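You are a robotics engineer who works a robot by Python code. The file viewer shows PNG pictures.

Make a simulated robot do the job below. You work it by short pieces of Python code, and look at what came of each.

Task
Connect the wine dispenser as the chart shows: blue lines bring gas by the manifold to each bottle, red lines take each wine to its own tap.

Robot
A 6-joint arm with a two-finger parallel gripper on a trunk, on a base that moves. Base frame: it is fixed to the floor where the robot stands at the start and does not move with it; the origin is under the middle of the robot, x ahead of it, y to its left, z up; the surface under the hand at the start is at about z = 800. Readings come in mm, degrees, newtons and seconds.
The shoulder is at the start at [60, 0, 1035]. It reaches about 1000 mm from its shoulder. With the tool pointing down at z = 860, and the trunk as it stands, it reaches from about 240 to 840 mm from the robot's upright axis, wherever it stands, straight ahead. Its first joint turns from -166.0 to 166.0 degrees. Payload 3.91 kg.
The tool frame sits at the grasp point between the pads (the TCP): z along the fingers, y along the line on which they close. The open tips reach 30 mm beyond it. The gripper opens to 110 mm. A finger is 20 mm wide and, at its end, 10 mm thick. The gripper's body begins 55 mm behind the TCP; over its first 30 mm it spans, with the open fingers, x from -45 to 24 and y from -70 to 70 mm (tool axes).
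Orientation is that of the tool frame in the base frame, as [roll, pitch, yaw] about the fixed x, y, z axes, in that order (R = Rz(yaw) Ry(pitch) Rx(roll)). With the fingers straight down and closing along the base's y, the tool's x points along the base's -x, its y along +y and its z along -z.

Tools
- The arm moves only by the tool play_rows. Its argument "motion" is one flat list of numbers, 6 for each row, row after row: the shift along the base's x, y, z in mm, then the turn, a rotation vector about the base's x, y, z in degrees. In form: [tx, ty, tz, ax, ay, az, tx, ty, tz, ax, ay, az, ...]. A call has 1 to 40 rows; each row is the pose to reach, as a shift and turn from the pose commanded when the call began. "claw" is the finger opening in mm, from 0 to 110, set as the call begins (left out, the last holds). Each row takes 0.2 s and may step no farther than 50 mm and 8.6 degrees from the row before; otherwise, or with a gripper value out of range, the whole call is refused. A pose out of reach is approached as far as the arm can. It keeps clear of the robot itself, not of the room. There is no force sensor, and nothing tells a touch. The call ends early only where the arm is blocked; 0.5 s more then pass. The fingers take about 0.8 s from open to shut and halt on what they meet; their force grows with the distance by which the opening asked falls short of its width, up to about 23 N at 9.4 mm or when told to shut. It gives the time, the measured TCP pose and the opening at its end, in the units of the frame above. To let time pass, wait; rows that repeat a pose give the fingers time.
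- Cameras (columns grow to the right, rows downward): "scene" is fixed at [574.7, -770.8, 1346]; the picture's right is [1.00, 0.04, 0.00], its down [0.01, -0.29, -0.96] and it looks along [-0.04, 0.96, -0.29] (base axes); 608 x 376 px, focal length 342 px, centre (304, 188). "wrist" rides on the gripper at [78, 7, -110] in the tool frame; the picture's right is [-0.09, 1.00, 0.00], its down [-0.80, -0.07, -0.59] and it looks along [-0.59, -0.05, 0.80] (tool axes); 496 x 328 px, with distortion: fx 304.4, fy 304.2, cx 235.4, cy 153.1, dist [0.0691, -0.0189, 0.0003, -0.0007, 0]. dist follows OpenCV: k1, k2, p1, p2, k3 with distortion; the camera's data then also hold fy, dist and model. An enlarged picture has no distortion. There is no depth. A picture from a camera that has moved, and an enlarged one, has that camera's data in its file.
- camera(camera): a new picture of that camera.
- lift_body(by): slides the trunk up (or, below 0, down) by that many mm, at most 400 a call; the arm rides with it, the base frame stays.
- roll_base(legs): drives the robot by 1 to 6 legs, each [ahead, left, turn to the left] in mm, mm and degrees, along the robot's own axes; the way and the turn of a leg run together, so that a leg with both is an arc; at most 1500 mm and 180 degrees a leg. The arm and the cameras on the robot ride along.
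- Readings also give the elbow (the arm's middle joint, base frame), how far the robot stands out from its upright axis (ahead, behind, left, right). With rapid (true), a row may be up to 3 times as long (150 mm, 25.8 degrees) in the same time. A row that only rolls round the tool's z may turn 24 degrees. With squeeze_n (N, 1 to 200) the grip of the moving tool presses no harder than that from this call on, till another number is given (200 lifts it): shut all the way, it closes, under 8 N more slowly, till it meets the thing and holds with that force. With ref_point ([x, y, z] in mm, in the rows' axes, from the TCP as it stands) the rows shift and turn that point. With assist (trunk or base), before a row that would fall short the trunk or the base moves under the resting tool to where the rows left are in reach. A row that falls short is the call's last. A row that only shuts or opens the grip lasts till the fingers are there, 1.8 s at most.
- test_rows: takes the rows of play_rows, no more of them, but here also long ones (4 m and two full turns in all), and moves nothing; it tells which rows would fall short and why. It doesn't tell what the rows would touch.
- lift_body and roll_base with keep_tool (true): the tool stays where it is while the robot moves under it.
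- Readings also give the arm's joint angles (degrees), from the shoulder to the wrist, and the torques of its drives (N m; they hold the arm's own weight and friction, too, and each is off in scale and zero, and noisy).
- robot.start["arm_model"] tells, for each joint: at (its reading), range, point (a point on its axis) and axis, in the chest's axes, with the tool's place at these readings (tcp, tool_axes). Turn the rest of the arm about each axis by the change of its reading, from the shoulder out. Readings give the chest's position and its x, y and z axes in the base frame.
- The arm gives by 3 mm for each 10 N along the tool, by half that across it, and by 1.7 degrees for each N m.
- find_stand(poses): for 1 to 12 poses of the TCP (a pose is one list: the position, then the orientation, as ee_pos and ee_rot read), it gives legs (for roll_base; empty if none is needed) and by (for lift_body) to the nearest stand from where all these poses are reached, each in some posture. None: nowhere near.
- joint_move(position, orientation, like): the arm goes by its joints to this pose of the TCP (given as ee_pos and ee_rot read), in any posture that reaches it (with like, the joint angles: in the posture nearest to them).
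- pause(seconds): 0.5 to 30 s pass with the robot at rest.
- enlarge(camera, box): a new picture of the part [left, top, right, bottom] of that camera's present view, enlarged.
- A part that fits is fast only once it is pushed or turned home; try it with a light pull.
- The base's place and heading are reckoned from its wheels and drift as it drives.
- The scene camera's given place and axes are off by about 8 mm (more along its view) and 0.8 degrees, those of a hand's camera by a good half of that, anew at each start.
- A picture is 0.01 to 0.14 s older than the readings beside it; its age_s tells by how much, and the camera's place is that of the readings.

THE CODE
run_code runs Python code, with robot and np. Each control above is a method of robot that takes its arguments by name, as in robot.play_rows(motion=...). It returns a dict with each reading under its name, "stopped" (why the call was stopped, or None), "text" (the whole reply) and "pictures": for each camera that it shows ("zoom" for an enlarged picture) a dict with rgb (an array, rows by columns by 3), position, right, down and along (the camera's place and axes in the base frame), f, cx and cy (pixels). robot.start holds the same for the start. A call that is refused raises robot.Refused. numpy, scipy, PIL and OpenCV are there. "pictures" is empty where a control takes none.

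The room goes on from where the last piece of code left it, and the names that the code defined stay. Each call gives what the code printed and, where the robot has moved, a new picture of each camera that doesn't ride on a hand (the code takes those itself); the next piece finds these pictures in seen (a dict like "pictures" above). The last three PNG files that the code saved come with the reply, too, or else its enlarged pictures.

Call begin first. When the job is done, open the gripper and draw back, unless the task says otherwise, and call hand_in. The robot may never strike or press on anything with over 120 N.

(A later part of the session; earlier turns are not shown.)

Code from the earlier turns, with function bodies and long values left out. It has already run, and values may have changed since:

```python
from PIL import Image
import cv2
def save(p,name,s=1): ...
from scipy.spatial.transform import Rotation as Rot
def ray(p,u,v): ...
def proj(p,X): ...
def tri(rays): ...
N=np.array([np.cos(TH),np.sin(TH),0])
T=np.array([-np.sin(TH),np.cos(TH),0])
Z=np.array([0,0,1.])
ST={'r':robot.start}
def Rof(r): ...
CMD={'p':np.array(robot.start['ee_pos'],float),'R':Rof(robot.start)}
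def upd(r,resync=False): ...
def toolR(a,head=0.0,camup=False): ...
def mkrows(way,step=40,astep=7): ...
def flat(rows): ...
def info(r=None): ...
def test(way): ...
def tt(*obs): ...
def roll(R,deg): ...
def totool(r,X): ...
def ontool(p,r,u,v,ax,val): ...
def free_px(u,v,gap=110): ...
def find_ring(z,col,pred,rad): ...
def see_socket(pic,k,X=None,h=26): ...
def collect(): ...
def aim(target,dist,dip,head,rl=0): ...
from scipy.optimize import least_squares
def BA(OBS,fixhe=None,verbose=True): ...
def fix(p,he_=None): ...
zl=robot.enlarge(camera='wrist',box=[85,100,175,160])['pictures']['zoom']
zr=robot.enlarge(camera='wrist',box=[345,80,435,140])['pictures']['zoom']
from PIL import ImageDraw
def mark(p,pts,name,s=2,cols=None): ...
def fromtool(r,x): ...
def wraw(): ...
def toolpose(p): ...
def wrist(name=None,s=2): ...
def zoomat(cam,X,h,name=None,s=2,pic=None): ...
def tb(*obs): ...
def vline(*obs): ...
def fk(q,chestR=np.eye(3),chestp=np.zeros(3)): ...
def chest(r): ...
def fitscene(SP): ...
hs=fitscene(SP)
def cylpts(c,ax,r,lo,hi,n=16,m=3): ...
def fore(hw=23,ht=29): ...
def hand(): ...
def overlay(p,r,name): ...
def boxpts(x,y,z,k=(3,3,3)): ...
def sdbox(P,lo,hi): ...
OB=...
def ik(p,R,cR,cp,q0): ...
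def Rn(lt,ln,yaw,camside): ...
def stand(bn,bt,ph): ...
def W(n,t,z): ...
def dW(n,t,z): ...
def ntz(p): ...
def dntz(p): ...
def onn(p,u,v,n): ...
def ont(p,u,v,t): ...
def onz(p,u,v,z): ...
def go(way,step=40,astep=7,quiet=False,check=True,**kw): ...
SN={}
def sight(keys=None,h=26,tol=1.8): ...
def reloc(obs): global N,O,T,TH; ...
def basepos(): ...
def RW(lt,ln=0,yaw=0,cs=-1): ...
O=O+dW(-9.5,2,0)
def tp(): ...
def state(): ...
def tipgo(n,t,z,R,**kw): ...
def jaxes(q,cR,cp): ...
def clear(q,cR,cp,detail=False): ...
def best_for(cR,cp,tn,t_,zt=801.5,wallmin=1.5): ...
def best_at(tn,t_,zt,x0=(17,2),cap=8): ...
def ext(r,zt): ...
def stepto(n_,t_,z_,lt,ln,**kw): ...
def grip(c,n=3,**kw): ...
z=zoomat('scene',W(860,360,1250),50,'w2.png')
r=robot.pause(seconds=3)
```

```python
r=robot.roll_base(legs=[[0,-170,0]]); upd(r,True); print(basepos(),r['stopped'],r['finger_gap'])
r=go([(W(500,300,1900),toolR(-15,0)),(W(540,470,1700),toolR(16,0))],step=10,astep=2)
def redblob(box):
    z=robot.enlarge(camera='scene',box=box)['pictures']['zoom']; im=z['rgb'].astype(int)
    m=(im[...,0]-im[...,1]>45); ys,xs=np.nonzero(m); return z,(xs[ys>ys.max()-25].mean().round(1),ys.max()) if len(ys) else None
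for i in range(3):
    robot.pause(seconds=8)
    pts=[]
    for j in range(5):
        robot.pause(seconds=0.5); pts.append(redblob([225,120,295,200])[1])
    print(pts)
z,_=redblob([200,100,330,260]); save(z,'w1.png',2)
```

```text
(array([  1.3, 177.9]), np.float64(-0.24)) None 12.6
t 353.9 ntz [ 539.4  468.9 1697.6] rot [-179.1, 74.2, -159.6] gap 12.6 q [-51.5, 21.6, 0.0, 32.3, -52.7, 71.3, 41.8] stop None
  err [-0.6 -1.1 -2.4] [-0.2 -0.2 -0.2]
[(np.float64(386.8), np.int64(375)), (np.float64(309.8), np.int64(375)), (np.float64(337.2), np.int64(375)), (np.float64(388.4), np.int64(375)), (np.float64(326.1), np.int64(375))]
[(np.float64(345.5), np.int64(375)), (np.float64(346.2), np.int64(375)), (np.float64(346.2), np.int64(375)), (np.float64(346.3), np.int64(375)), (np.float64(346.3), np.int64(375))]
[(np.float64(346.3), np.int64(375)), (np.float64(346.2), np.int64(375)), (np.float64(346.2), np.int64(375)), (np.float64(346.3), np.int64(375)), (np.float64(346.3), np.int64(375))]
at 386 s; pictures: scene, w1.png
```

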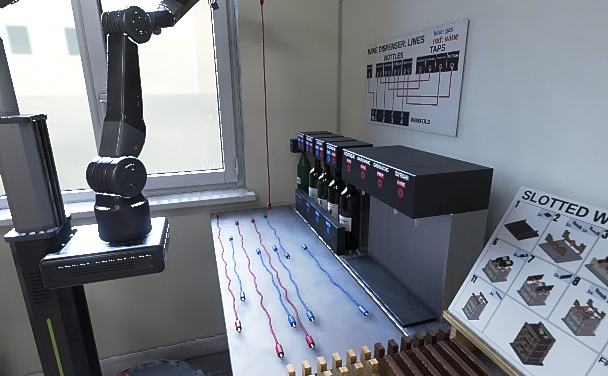

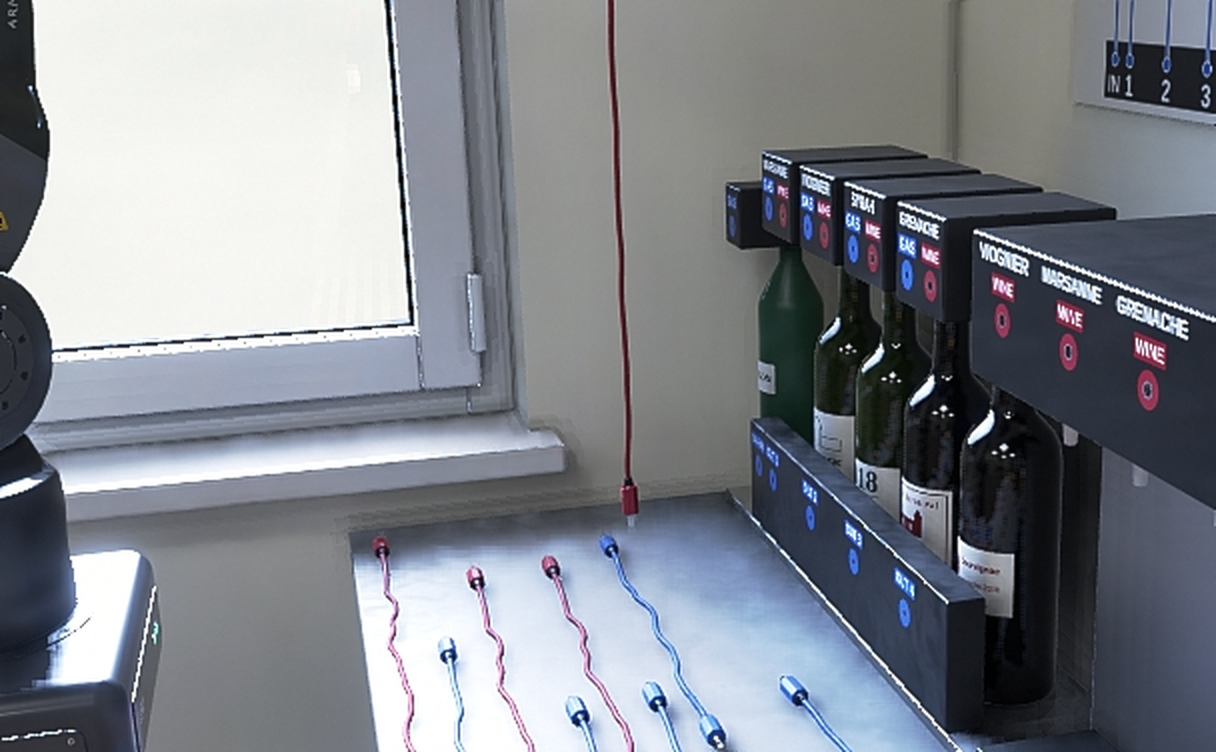

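```python
zf=fix(z,hs); X=ont(zf,631/2,527/2,470); print(ntz(X))
z0=1692-(X[2]-800)
def plugpose(P,a,head):
    R=toolR(a,head); return (W(*P)-29*R[:,2],R)
lay=[plugpose((572,480,z0+5),16,0),plugpose((572,420,z0-50),18,0),plugpose((572,230,z0-240),30,-10),plugpose((572,30,z0-440),55,-45),plugpose((572,-170,z0-640),90,-80),plugpose((572,-270,860),106,-90)]
print(z0); test(lay[:4])
```

```text
[560.1 470.  853.1]
1640.1998665013791
every row is in reach
at 386 s; pictures: scene
```

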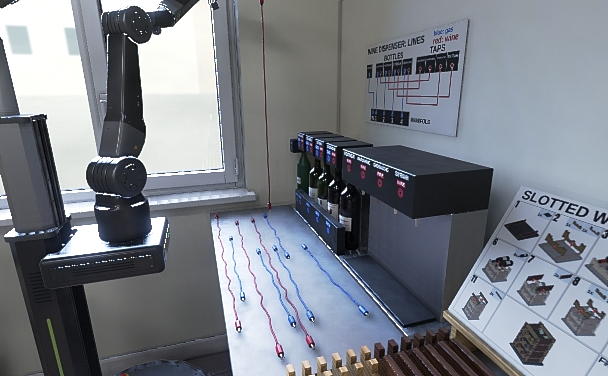

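```python
lay=[plugpose((580,540,z0+15),16,0),plugpose((580,520,z0-8),16,0),plugpose((580,460,z0-55),18,0),plugpose((578,280,z0-240),30,-10),plugpose((576,90,z0-440),55,-45),plugpose((574,-110,z0-640),90,-80),plugpose((572,-250,860),106,-90)]
r=go(lay[:1],step=5); robot.pause(seconds=6)
r=go(lay[1:4],step=12,astep=3)
save(robot.enlarge(camera='scene',box=[200,140,400,300])['pictures']['zoom'],'w1.png',2)
r=go(lay[4:],step=12,astep=3)
save(robot.enlarge(camera='scene',box=[195,195,395,376])['pictures']['zoom'],'w2.png',2); a=wrist('w3.png')
```

```text
t 389.6 ntz [ 551.4  540.5 1662.1] rot [-179.1, 74.0, -159.5] gap 12.6 q [-55.3, 28.2, 0.0, 30.0, -56.6, 71.4, 47.4] stop None
  err [-0.7  0.5 -1.1] [-0.2 -0.  -0.1]
t 402.7 ntz [ 554.1  284.8 1412.6] rot [-179.7, 60.0, -170.2] gap 12.6 q [-29.8, 5.1, 0.0, 91.6, -53.0, 44.2, 66.2] stop None
  err [ 0.8  0.4 -2.1] [-0.1  0.  -0.2]
t 417.2 ntz [ 571.5 -256.6  887.4] rot [180.0, -16.1, 109.8] gap 12.6 q [38.6, 74.4, 0.0, 39.0, 12.8, 77.1, 47.1] stop None
  err [-0.5  1.4 -0.4] [0.1 0.  0.1]
at 417 s; pictures: scene, w1.png, w2.png, w3.png
```

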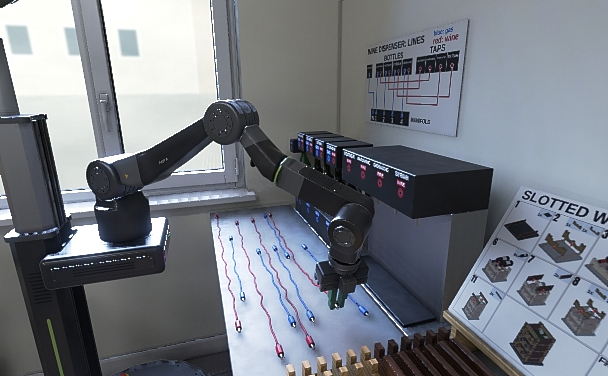

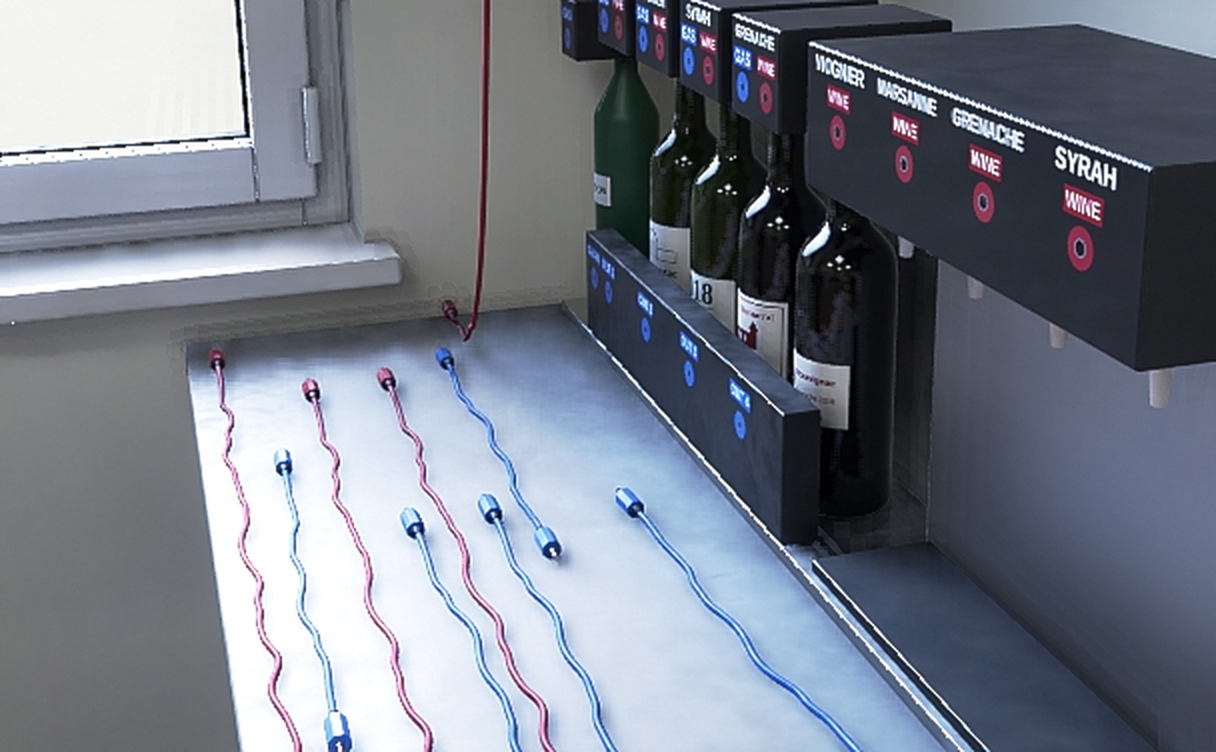

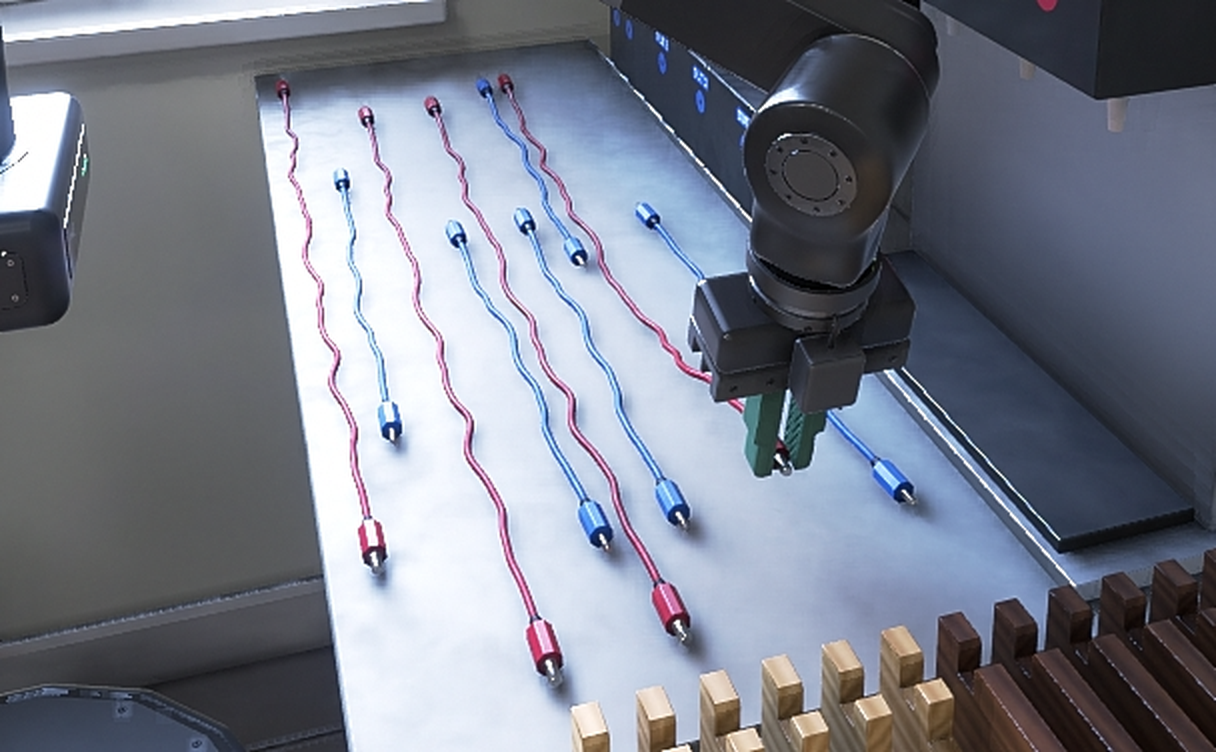

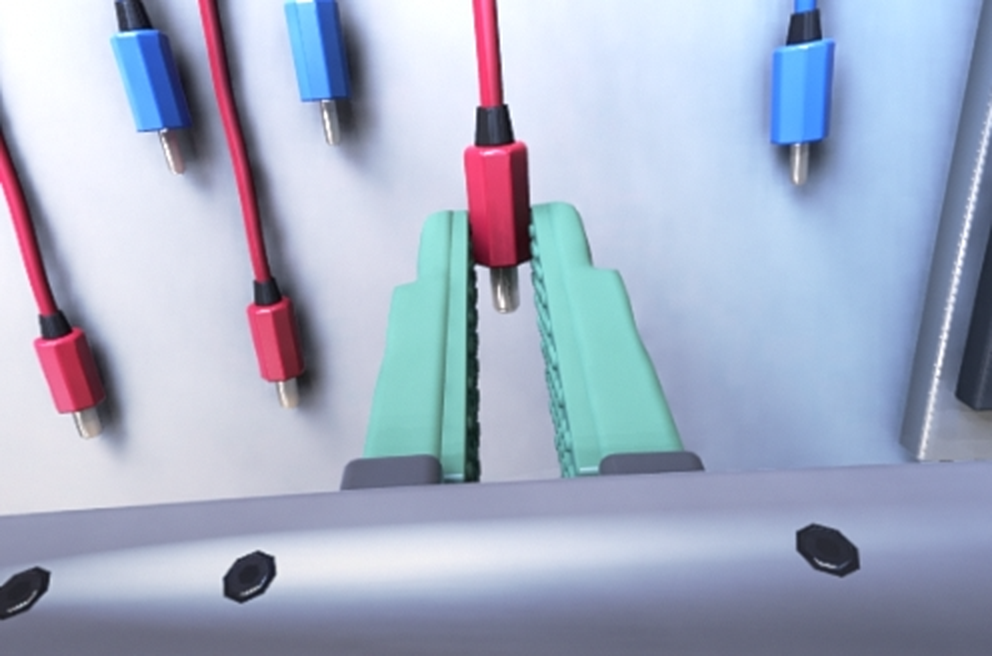

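```python
r=go([plugpose((572,-258,820),106,-90),plugpose((572,-260,807.5),106,-90)],step=8)
r=grip(30,5); a=wrist('w1.png',1)
r=go([plugpose((572,-260,900),106,-90),(W(500,-150,1080),toolR(85,-45))],claw=30); r=go((W(520,-100,1180),toolR(65,0)),claw=110)
obs=[]
for v in [(W(698,-190,1135),280,22,0,0),(W(698,-50,1135),280,25,-20,0),(W(698,130,1135),280,20,10,0),(W(698,330,1135),280,22,0,0),(W(698,520,1120),280,22,15,0),(W(698,480,900),300,42,10,0),(W(698,220,900),300,42,-10,0)]:
    go(aim(*v),quiet=True); obs+=sight(h=36,tol=2)
reloc(obs); print(basepos())
save(wrist(),'w2.png')
```

```text
t 419.2 ntz [ 571.3 -267.3  834.9] rot [-180.0, -16.2, 109.9] gap 12.6 q [39.2, 80.2, 0.0, 35.2, 12.8, 75.3, 46.1] stop None
  err [-0.7  0.7 -0.4] [0.2 0.  0.2]
t 423.4 ntz [ 499.4 -150.4 1078.6] rot [179.9, 4.8, 154.7] gap 29.7 q [29.3, 38.5, 0.0, 78.7, -1.6, 58.1, 16.4] stop None
  err [-0.6 -0.4 -1.4] [ 0.2  0.1 -0. ]
t 425.5 ntz [ 519.6  -97.1 1181.2] rot [-179.9, 24.9, -160.3] gap 110.0 q [28.5, 24.6, 0.0, 82.2, 14.8, 51.7, -35.6] stop None
  err [-0.4  2.9  1.2] [-0.1  0.1 -0.1]
TH 19.69 O [1.8 0.1 0.3] shift [ 9.4 -0.8  1.7] [('t2', 0.1), ('t3', 0.4), ('t4', 0.8), ('t1', 0.3), ('t2', 0.0), ('w3', 1.3), ('g4', 1.3), ('w4', 1.2), ('g2', 0.3), ('w2', 0.4), ('g3', 0.5), ('g1', 1.6), ('w1', 1.3), ('ar', 1.3), ('o1', 0.5), ('o2', 0.3), ('o3', 0.7), ('in', 0.5), ('o2', 1.4), ('o3', 1.1), ('o4', 0.8)]
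(array([ -8. , 177.9]), np.float64(-0.19))
at 438 s; pictures: scene, w1.png, w2.png
```

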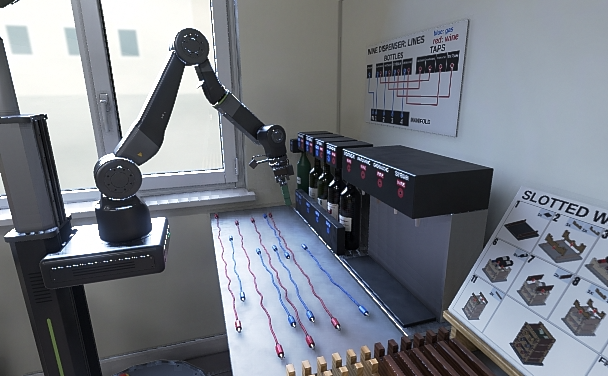

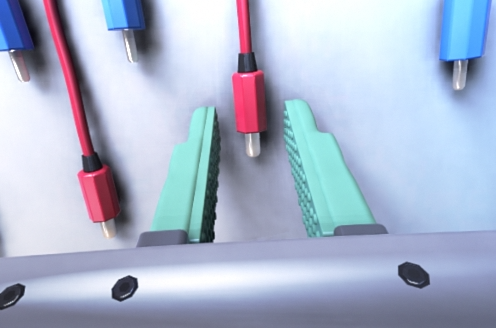

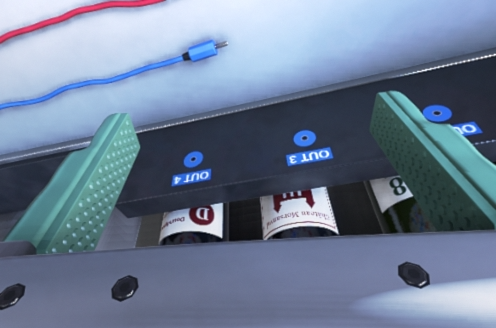

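```python
def ortho(p,n0,n1,t0,t1,z=807,s=2):
    ts=np.arange(t1,t0,-1/s); ns=np.arange(n1,n0,-1/s); TT,NN=np.meshgrid(ts,ns)
    X=O+NN.reshape(-1,1)*N+TT.reshape(-1,1)*T+z*Z; uv=proj(p,X).astype(np.float32)
    c=X-p['position']; bad=(c@p['along']<20)|(np.abs(c@p['right'])>1.1*(c@p['along']))|(np.abs(c@p['down'])>0.8*(c@p['along'])); uv[bad]=-10
    return cv2.remap(p['rgb'],uv[:,0].reshape(NN.shape),uv[:,1].reshape(NN.shape),cv2.INTER_CUBIC)
def cmask(im,col):
    im=im.astype(int);R_,G_,B_=im[...,0],im[...,1],im[...,2]
    return ((R_-G_>0.3*R_)&(R_>B_)&(R_>40)) if col=='r' else ((B_-R_>0.36*B_)&(B_>G_+8)&(B_>90))
def plugs_in(p,n0=300,n1=690,t0=-380,t1=700):
    im=ortho(p,n0,n1,t0,t1); out=[]
    for col in 'rb':
        m=cmask(im,col).astype(np.uint8); m=cv2.morphologyEx(m,cv2.MORPH_CLOSE,np.ones((3,3),np.uint8))
        mo=cv2.morphologyEx(m,cv2.MORPH_OPEN,cv2.getStructuringElement(cv2.MORPH_ELLIPSE,(21,21)))
        k,lab,st,ce=cv2.connectedComponentsWithStats(mo)
        for i in range(1,k):
            if not 850<st[i,4]<2600: continue
            ys,xs=np.nonzero(lab==i); w,v=np.linalg.eigh(np.cov(xs,ys)); d=v[:,1]
            def dark(sg):
                return np.mean([im[int(np.clip(ce[i][1]+sg*d[1]*a,0,im.shape[0]-1)),int(np.clip(ce[i][0]+sg*d[0]*a,0,im.shape[1]-1))].mean() for a in range(28,42)])
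            if dark(1)<dark(-1): d=-d
            out.append((col,round(n1-ce[i][1]/2,1),round(t1-ce[i][0]/2,1),round(np.degrees(np.arctan2(-d[0],-d[1])),1)))
    return out,im
def survey(ts=(-200,50,280,500),n=490,z=1050,name='w1.png'):
    acc=np.zeros((780,2160,3),np.uint8); wt=np.zeros((780,2160)); P=[]
    for t_ in ts:
        go((W(n,t_,z),toolR(108,0)),quiet=True,claw=110); p=wrist(); pl,im=plugs_in(p)
        m=np.zeros(p['rgb'].shape,np.uint8); yy,xx=np.mgrid[:328,:496]
        free=(yy<225+(496-xx)*0.04)&~((yy>108)&(xx<145)&(xx>105-(yy-108)*0.85))&~((yy>86)&(xx>365)&(xx<415+(yy-86)*1.0)&(xx>365+(yy-130)*0.6))
        m[...]=np.where(free,255-np.abs(xx-240)*0.9,0)[...,None]; q=dict(p); q['rgb']=m; w_=ortho(q,300,690,-380,700)[...,0]
        sel=w_>wt; acc[sel]=im[sel]; wt[sel]=w_[sel]
        for c in pl:
            u,v=proj(p,W(c[1],c[2],807)); P.append((abs(u-240),c))
    out=[]
    for _,c in sorted(P):
        if all(np.hypot(c[1]-o[1],c[2]-o[2])>14 for o in out): out.append(c)
    save(acc,name,0.65); return sorted([(c[0],float(c[1]),float(c[2]),float(c[3])) for c in out],key=lambda c:(c[0],c[1]))
go((W(520,200,1080),toolR(90,0)),quiet=True)
PL=survey(ts=(520,300,50,-200)); print(PL)
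```

```text
[('b', 455.4, 199.5, 86.2), ('b', 466.2, -206.2, -89.4), ('b', 515.5, 205.5, 89.6), ('b', 515.7, -201.3, -90.5), ('b', 542.9, 140.5, 90.2), ('b', 546.3, 547.2, 88.7), ('b', 620.0, 181.8, 97.8), ('b', 623.0, 131.0, -90.0), ('b', 651.9, -225.5, -81.6), ('r', 413.1, 502.1, 89.5), ('r', 413.1, -296.3, -89.0), ('r', 483.6, 508.6, 90.7), ('r', 485.5, -289.8, -90.1), ('r', 564.5, -248.7, -89.0), ('r', 570.9, 550.1, 86.2)]
at 448 s; pictures: scene, w1.png
```

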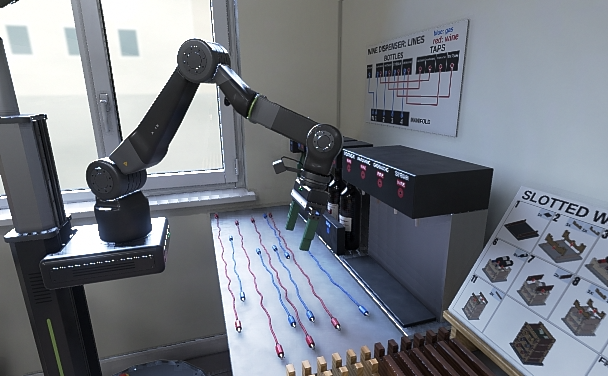

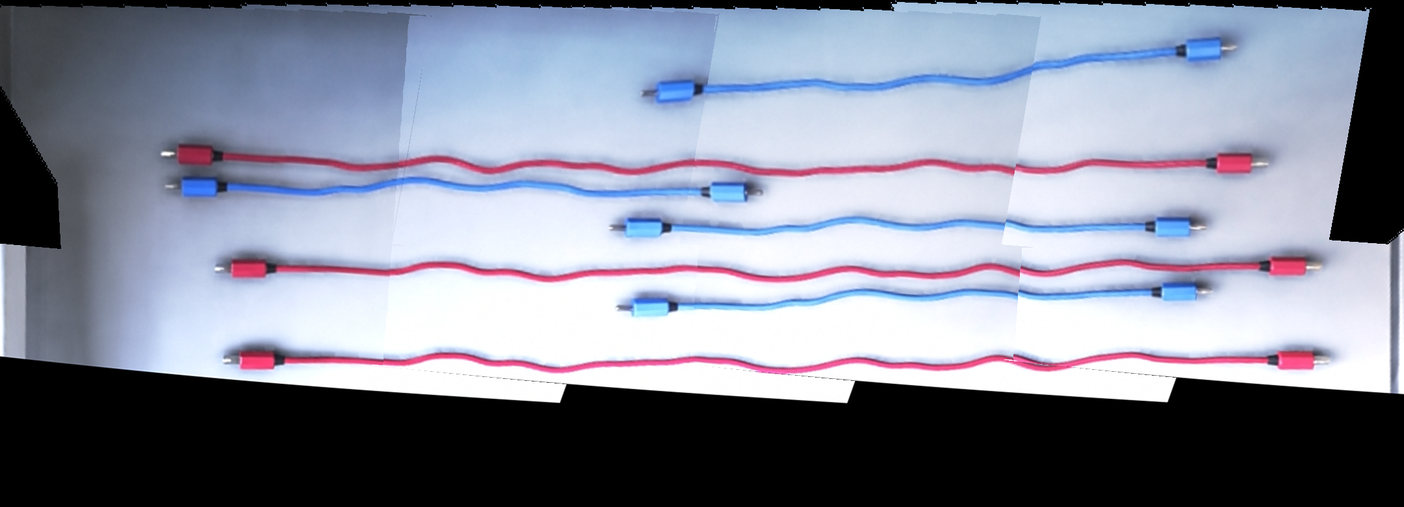

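```python
def withtool(raw):
    q=fix(raw); q['tp'],q['tR']=toolpose(raw); return q
ZL,ZR=withtool(zl),withtool(zr)
def res(d):
    return np.concatenate([proj(z,z['tp']+z['tR']@(np.array(x)+d))-np.array(px)/2+.25 for z,x,px in((ZL,[10,-54.9,30],(469,140)),(ZL,[-10,-54.9,30],(599,512)),(ZR,[10,54.9,30],(365,138)),(ZR,[-10,54.9,30],(283,540)))])
s=least_squares(res,np.zeros(3)); DF=s.x; print('finger offset',DF.round(2).tolist(),res(DF))
PLEN=24.5; PIN=14.0
OCT=np.array([[7.58*np.cos(a),7.58*np.sin(a)] for a in np.radians(22.5+45*np.arange(8))])
def pverts(C,ax,up,L=None):
    L=L or PLEN; sd=np.cross(ax,up); sd/=np.linalg.norm(sd); up=np.cross(sd,ax)
    return np.array([C+ax*s+sd*a+up*b for s in(-L/2,L/2) for a,b in OCT])
def softmask(z,col):
    im=cv2.GaussianBlur(z['rgb'].astype(np.float32),(0,0),0.8);R_,G_,B_=im[...,0],im[...,1],im[...,2]
    if col=='r': s=((R_-G_)/(R_+25)-0.27)*8
    else: s=np.minimum(((B_-R_)/(B_+25)-0.33)*8,((B_-G_)/(B_+25)-0.06)*12)
    green=(G_>R_+10)&(G_>B_-2)
    return np.clip(s,-1,1),green
from scipy.ndimage import map_coordinates as mc
def fitplug(z,col,model,x0,sig,iters=(30,16,8,5)):
    sm,green=softmask(z,col); x=np.array(x0,float); x0=x.copy(); pxmm=None
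    for rad in iters:
        C,ax,up=model(x)[:3]; Vv=pverts(*model(x)); uv=proj(z,Vv); hull=cv2.convexHull(uv.astype(np.float32),returnPoints=False)[:,0]; cen=uv.mean(0)
        pxmm=z['f']/((C-z['position'])@z['along']); rel=proj(z,np.array([C-ax*PLEN/2,C-ax*(PLEN/2+9)])); S_=[]
        for i,j in zip(hull,np.roll(hull,1)):
            e=uv[j]-uv[i]; Le=np.linalg.norm(e)
            if Le<4: continue
            nr=np.array([e[1],-e[0]])/Le
            if nr@(uv[i]-cen)<0: nr=-nr
            for s_ in np.arange(2,Le-1,4)/Le:
                p=uv[i]+e*s_; d=rel[1]-rel[0]; w=np.clip((p-rel[0])@d/(d@d),0,1.5)
                if np.linalg.norm(p-rel[0]-w*d)<5.5*pxmm: continue
                ts=np.arange(-rad,rad+.1,.5); Q=p+ts[:,None]*nr
                if Q.min()<1 or Q[:,0].max()>sm.shape[1]-2 or Q[:,1].max()>sm.shape[0]-2: continue
                v=mc(sm,[Q[:,1],Q[:,0]],order=1); k=np.nonzero((v[:-1]>0)&(v[1:]<=0))[0]
                if not len(k): continue
                k=k[np.argmin(np.abs(ts[k]))]; t_=ts[k]+.5*v[k]/(v[k]-v[k+1]); q=p+t_*nr; o=(q+4*nr).round().astype(int)
                g=0<=o[1]<sm.shape[0] and 0<=o[0]<sm.shape[1] and green[o[1],o[0]]
                S_.append((i,j,s_,nr,q,0.25 if g else 1.0))
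        if len(S_)<10: return None,None,None
        I=np.array([a[0] for a in S_]);Jx=np.array([a[1] for a in S_]);ss=np.array([a[2] for a in S_])[:,None];NR=np.array([a[3] for a in S_]);QQ=np.array([a[4] for a in S_]);ww=np.array([a[5] for a in S_])
        def res(x):
            uv=proj(z,pverts(*model(x))); return np.r_[ww*(((uv[I]*(1-ss)+uv[Jx]*ss)-QQ)*NR).sum(1)/pxmm/0.3,(x-x0)/sig]
        x=least_squares(res,x,loss='cauchy' if rad<10 else 'soft_l1').x
    r_=res(x)[:len(S_)]*0.3
    return x,(len(S_),round(float(np.median(np.abs(r_))),2)),QQ
def drawplug(z,mods,name,QQ=None,extra=(),s=2,crop=None):
    im=Image.fromarray(z['rgb']); im=im.resize((int(im.width*s),int(im.height*s)),Image.LANCZOS); D=ImageDraw.Draw(im)
    for m in mods:
        uv=(proj(z,pverts(*m))+.5)*s; h=cv2.convexHull(uv.astype(np.float32))[:,0]; D.line([tuple(a) for a in h]+[tuple(h[0])],fill='yellow')
        u,v=(proj(z,m[0]+m[1]*(PLEN/2+PIN))+.5)*s; D.line([u-5,v,u+5,v],fill='lime'); D.line([u,v-5,u,v+5],fill='lime')
    for X in extra:
        u,v=(proj(z,X)+.5)*s; D.line([u-5,v-5,u+5,v+5],fill='orange'); D.line([u+5,v-5,u-5,v+5],fill='orange')
    im.save(name)
def hdir(h): return N*np.cos(np.radians(h))+T*np.sin(np.radians(h))
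ZT=807.0
def tablemodel(x): return W(x[0],x[1],x[3]),hdir(x[2]),Z
def locate(col,n_,t_,h,name=None,hh=48,zsig=0.4,z0=None):
    z=zoomat('wrist',W(n_,t_,ZT),hh)
    x,q,QQ=fitplug(z,col,tablemodel,[n_,t_,h,z0 or ZT],np.array([10,10,10,zsig]))
    if x is None:
        save(z,name or 'w1.png'); raise RuntimeError('no plug')
    if name: drawplug(z,[tablemodel(x)],name)
    return x,q,z
DIP=70
def grasppose(x,up=0.0,back=0.0,dip=None):
    R=toolR(dip or DIP,x[2]); tip=W(x[0],x[1],ZT-2+up)-hdir(x[2])*back
    return tip-R@(np.array([0,0,30.])+DF),R
x=np.array([620,181.8,97.8,807])
go([(W(540,50,1030),toolR(90,45)),grasppose(x,110)],claw=34)
x,q,z=locate('b',*x[:3],name='w1.png',hh=40); print(x,q)
go(grasppose(x,25),step=20); x2,q,z=locate('b',*x[:3],name='w2.png'); print(x2,q)
x3,q,z=locate('b',*x[:3],zsig=10); print(x3,q)
```

```text
finger offset [0.99, -0.46, -2.52] [ 0.7 -3.2  0.8  4.2 -0.5 -5.1 -1.   4.9]
t 452.0 ntz [620.2 173.  941.1] rot [-179.9, 19.8, -62.2] gap 34.1 q [1.4, 56.0, 0.0, 69.3, 22.8, 60.1, -112.0] stop None
  err [-0.5 -0.3 -0.1] [-0.2 -0.1  0.3]
[620.4 183.9  94.7 806.9] (54, 0.08)
t 453.3 ntz [621.2 177.2 854.6] rot [-179.8, 19.9, -65.2] gap 34.1 q [1.2, 64.6, 0.0, 68.5, 25.5, 51.8, -113.1] stop None
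  err [ 0.5  1.8 -1.6] [-0.1 -0.2  0.3]
[621.2 182.3  94.5 806.9] (106, 0.06)
[621.1 182.5  94.5 806.8] (106, 0.05)
at 453 s; pictures: scene, w1.png, w2.png
```

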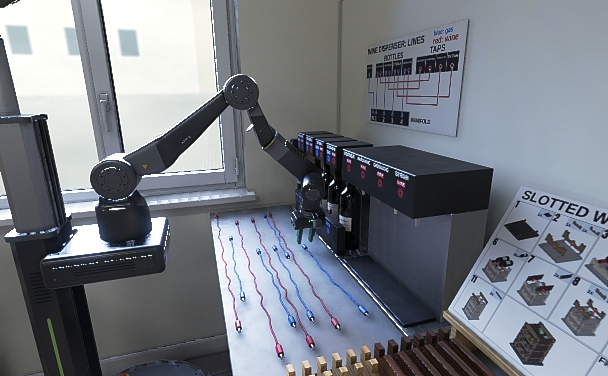

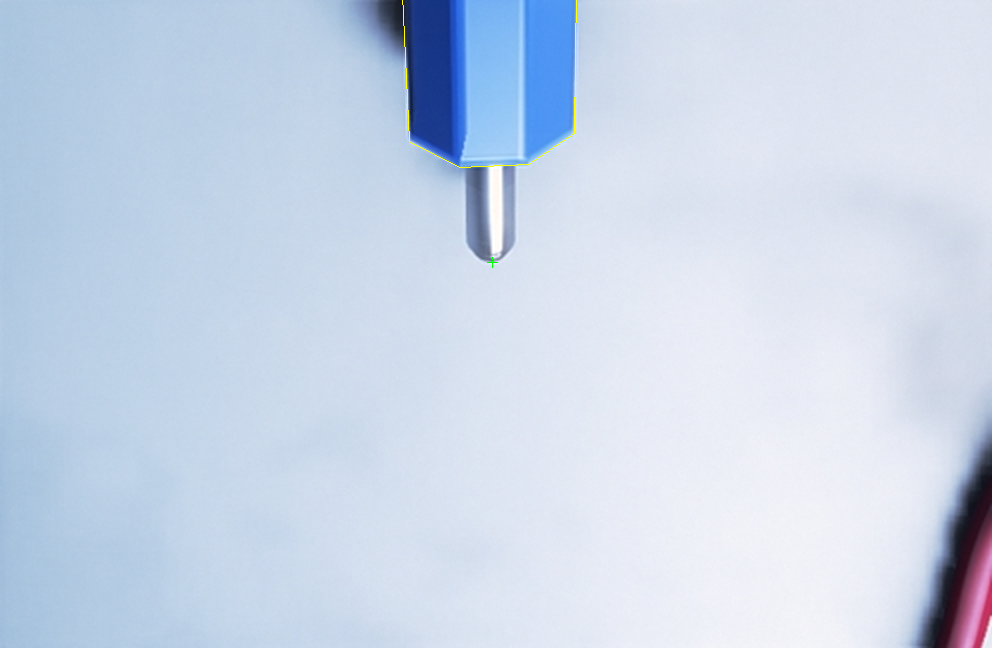

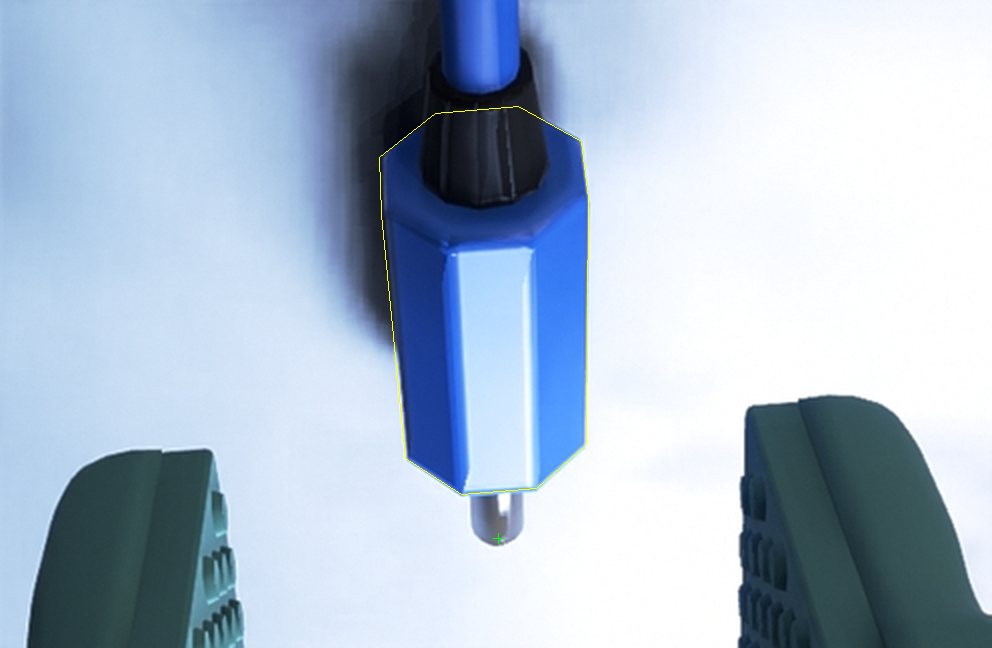

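```python
DF=np.array([0,-0.45,0])
def nudge(p,R,z,gain=1.0,**kw):
    """move so that the camera-derived tool pose of picture z becomes (p,R)"""
    return go((CMD['p']+gain*(p-z['tp']),R),quiet=True,**kw)
def handmodel_for(z):
    def m(x):
        R=Rot.from_euler('yz',[0,0],degrees=True).as_matrix(); a=np.radians(x[3]); y=np.radians(x[4])
        ax=np.array([-np.sin(a)*np.cos(y),np.sin(y),np.cos(a)*np.cos(y)]); up=np.array([-np.cos(a),0,-np.sin(a)])
        return z['tp']+z['tR']@x[:3],z['tR']@ax,z['tR']@up
    return m
def tohand(z,C,ax):
    a=z['tR'].T@ax; return np.r_[z['tR'].T@(C-z['tp']),np.degrees(np.arctan2(-a[0],a[2])),np.degrees(np.arcsin(a[1]))]
def inhand(col,x0,name=None,sig=(3,1,3,5,3),hh=48,z=None):
    if z is None:
        pic=wrist(); z=zoomat('wrist',pic['tp']+pic['tR']@np.array([-4,0,29.]),hh,pic=pic)
    m=handmodel_for(z); x,q,QQ=fitplug(z,col,m,x0,np.array(sig,float),iters=(16,8,5))
    if x is None: save(z,name or 'w1.png'); raise RuntimeError('no plug in hand')
    if name: drawplug(z,[m(x)],name)
    return x,q,z
def pick(col,x,gap=26,name=None):
    x,q,z=locate(col,*x[:3],zsig=1.0); nudge(*grasppose(x,6+x[3]-ZT),z,step=10,claw=gap)
    for i in range(3):
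        x,q,z=locate(col,*x[:3],zsig=1.0); p,R=grasppose(x,x[3]-ZT); e=p-z['tp']; print('pick err',dntz(e),q,ST['r']['joint torques'])
        if i and np.linalg.norm(e)<1.0: break
        nudge(p,R,z,step=5)
    x,q,z=locate(col,*x[:3],zsig=1.0); h0=tohand(z,*tablemodel(x)[:2])
    r=grip(0,6); h,q,z=inhand(col,h0*[1,0,1,1,0]+[0,DF[1],0,0,0],name); print('gap',r['finger_gap'],'before',h0,'held',h,q)
    return h
H=pick('b',x2,name='w1.png')
r=go((CMD['p']+Z*60,None),step=15); H2_,q,z=inhand('b',H,'w2.png'); print(H2_,q)
```

```text
pick err [ 2.   0.5 -6.4] (101, 0.03) [-1.85, -26.68, 0.89, -5.42, -0.52, 0.2, 0.09]
pick err [ 0.2  0.8 -0.5] (105, 0.05) [-1.69, -26.09, 1.15, -6.1, -0.37, 0.19, -0.05]
gap 12.9 before [-1.3 -0.6 28.9 70.1  0.4] held [ 2.3 -0.5 21.8 65.8 -0.4] (73, 0.06)
t 458.1 ntz [620.8 173.2 892.8] rot [179.9, 19.8, -66.4] gap 12.9 q [1.6, 60.6, 0.0, 69.4, 24.6, 54.6, -110.8] stop None
  err [-0.6  0.7 -1.2] [-0.2  0.1 -0.1]
[ 2.  -0.5 21.8 64.  -0.8] (75, 0.07)
at 458 s; pictures: scene, w1.png, w2.png
```

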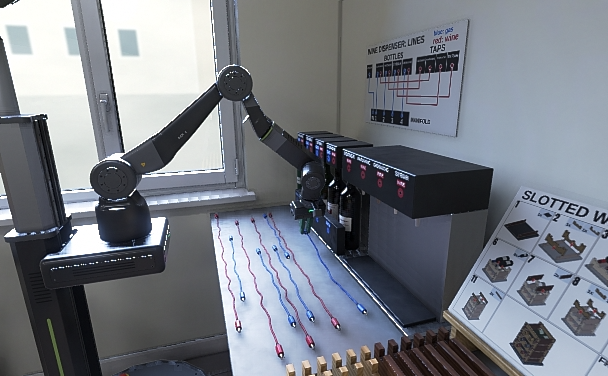

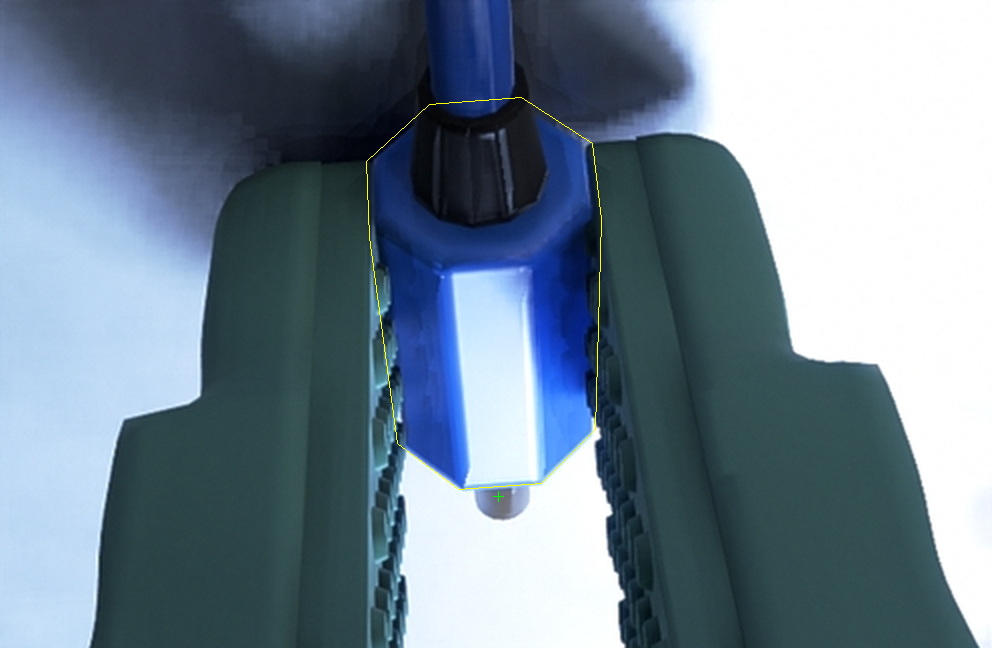

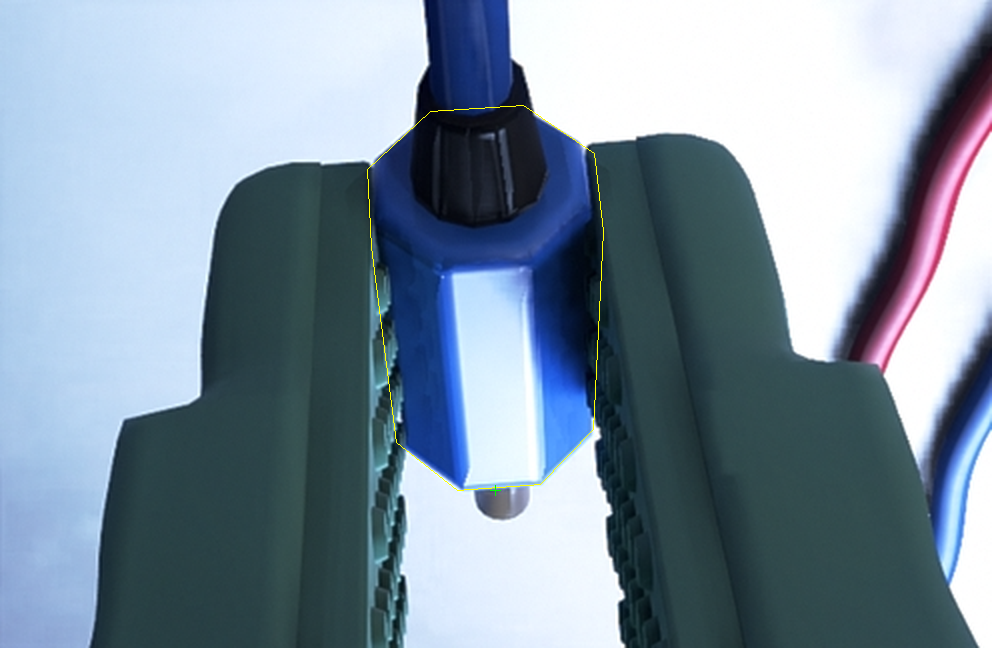

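```python
H0=np.array([-1.3,-0.45,28.9,70.1,0.0])
m=handmodel_for(z); drawplug(z,[m(H0)],'w1.png')
Hn,q,_=inhand('b',H0,'w2.png',sig=(.3,.5,.3,.5,.7),z=z); print(Hn,q)
```

```text
[ 1.7 -0.4 22.2 64.2 -0.5] (78, 0.06)
at 458 s; pictures: w1.png, w2.png
```

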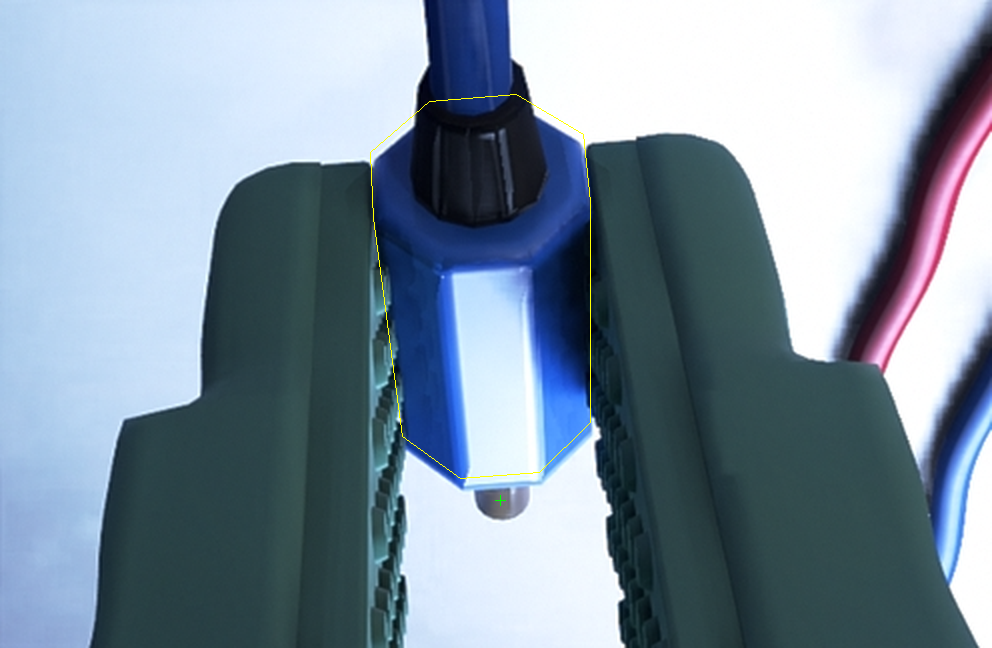

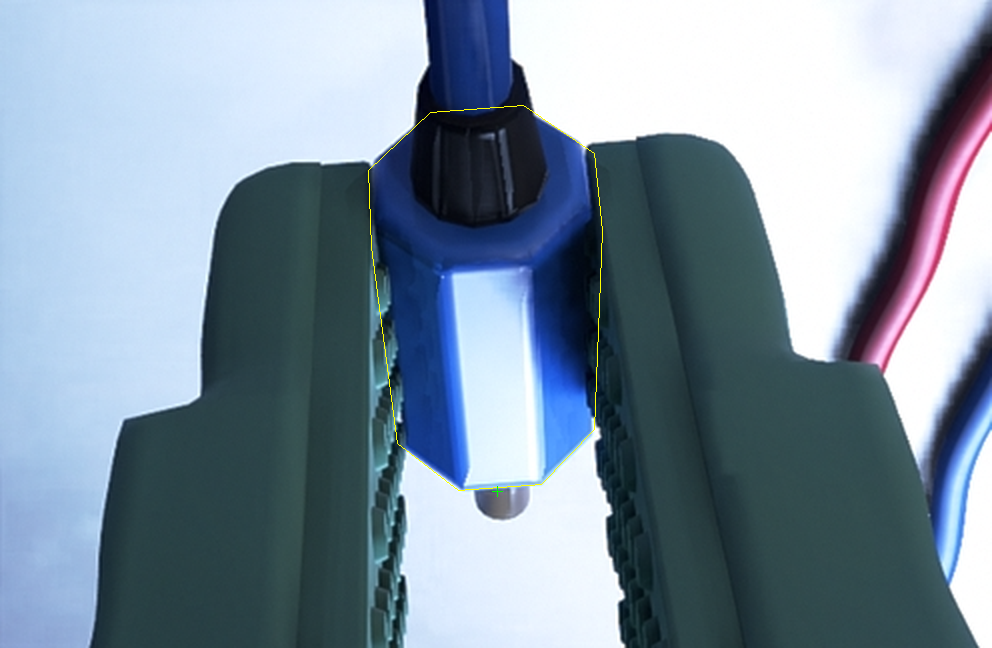

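```python
VD=np.array([-0.855,0,-0.519])  # across the view, in tool axes
def inhand(col,h0,name=None,hh=48,z=None):
    if z is None:
        pic=wrist(); z=zoomat('wrist',pic['tp']+pic['tR']@np.array([-6,0,28.]),hh,pic=pic)
    m0=handmodel_for(z); full=lambda x: h0+np.r_[VD*x[1]+[0,x[0],0],0,0]
    x,q,QQ=fitplug(z,col,lambda x:m0(full(x)),[0,0],np.array([1.,5]),iters=(24,12,6))
    if x is None: save(z,name or 'w1.png'); raise RuntimeError('no plug in hand')
    if name: drawplug(z,[m0(full(x))],name)
    return full(x),q,z
def pick(col,x,gap=26,name=None):
    x,q,z=locate(col,*x[:3],zsig=1.0); nudge(*grasppose(x,6+x[3]-ZT),z,step=10,claw=gap)
    for i in range(4):
        x,q,z=locate(col,*x[:3],zsig=1.0); p,R=grasppose(x,x[3]-ZT); e=p-z['tp']; print('pick err',dntz(e),q,x)
        if i and np.linalg.norm(e)<1.1 or i==3: break
        nudge(p,R,z,step=5)
    h0=tohand(z,*tablemodel(x)[:2])
    r=grip(0,6); h,q,z=inhand(col,h0*[1,0,1,1,0]+[0,DF[1],0,0,0],name); print('gap',r['finger_gap'],'before',h0,'held',h,q)
    return h
H,q,z=inhand('b',H0,'w1.png'); print(H,q)
def haxis(h):
    a=np.radians(h[3]); y=np.radians(h[4]); return np.array([-np.sin(a)*np.cos(y),np.sin(y),np.cos(a)*np.cos(y)])
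def htip(h): return h[:3]+haxis(h)*(PLEN/2+PIN)
def insR(h,rl=0): return Rot.from_rotvec(N*np.radians(rl)).as_matrix()@toolR(h[3],0)
def inspose(k,h,d,rl=0,X=None):
    R=insR(h,rl); X=W(*SN[k]) if X is None else X
    return X-N*d-R@htip(h),R
OB['lwall']=((502,715,0),(2e3,2e3,3e3)); OB['sill']=((-2e3,667,835),(530,800,882)); OB['lwall2']=((-2e3,715,0),(502,2e3,880))
OB['manif']=((698,80,800),(725,572,913)); OB['bottles']=((735,88,800),(812,512,1060)); OB['tower']=((697,-332,1085),(898,42,1184)); OB['towerb']=((780,-332,800),(898,42,1184)); OB['slats']=((320,-700,800),(720,-415,935)); OB['board']=((700,-900,800),(980,-390,1150))
def checkpose(p,R,q0=None):
    r=ST['r']; Mn=np.c_[N,T,Z]; cR,cp=chest(r); cR=Mn.T@cR; cp=ntz(cp)
    q,e=ik(ntz(p),Mn.T@R,cR,cp,q0 or r['joint angles']); return q.round(0),round(e,1),clear(q,cR,cp,True)[:3]
for k,rl in(('in',0),('ar',0),('ar',15),('ar',30),('g1',0),('t4',0),('o4',0)): print(k,rl,*checkpose(*inspose(k,H,-14,rl),q0=[-30,50,0,60,-10,50,30]))
def plugat(P,h,head,dip=None):
    R=toolR(h[3] if dip is None else dip,head); return W(*P)-R@h[:3],R
r=go([plugat((610,300,900),H,70),plugat((610,500,900),H,20),plugat((625,542,885),H,0),inspose('in',H,25)],step=20,astep=5)
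H,q,z=inhand('b',H,'w2.png'); print(H,q); a=wrist('w3.png')
```

```text
[-2.  -0.4 28.5 70.1  0. ] (77, 0.08)
in 0 [-39.  69.   0.  57. -19.  41.  52.] 0.0 [(14.4, ('grip', 'manif')), (38.7, ('grip', 'bottles')), (45.2, ('grip', 'cyl'))]
ar 0 [-44.  60.   0.  34. -14.  72.  47.] 0.0 [(12.8, ('fore', 'lwall')), (13.4, ('grip', 'reg')), (39.1, ('grip', 'lwall'))]
ar 15 [-41.  55.   0.  44.  -3.  57.  44.] 0.0 [(13.4, ('grip', 'reg')), (33.5, ('grip', 'heads')), (46.4, ('grip', 'cyl'))]
ar 30 [-37.  51.   0.  51.  14.  45.  35.] 0.0 [(13.4, ('grip', 'reg')), (22.7, ('grip', 'heads')), (39.0, ('hand', 'heads'))]
g1 0 [-36.  48.   0.  52. -13.  65.  39.] 0.0 [(13.4, ('grip', 'heads')), (73.3, ('grip', 'reg')), (83.0, ('hand', 'heads'))]
t4 0 [ 35.  61.   0.  23.  11.  80. -35.] 0.0 [(13.4, ('grip', 'tower')), (80.8, ('grip', 'board')), (86.7, ('hand', 'tower'))]
o4 0 [-4. 58.  0. 79. -4. 23.  7.] 0.0 [(14.4, ('grip', 'manif')), (36.3, ('grip', 'bottles')), (52.3, ('hand', 'heads'))]
t 463.6 ntz [635.7 544.8 900.5] rot [-179.7, 19.9, -159.9] gap 13.0 q [-40.9, 65.3, 0.0, 65.3, -22.2, 36.2, 57.0] stop None
  err [ 0.6  2.4 -0.6] [-0.3 -0.   0.3]
[-2.  -0.6 28.4 70.1  0. ] (83, 0.13)
at 464 s; pictures: scene, w1.png, w2.png, w3.png
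```

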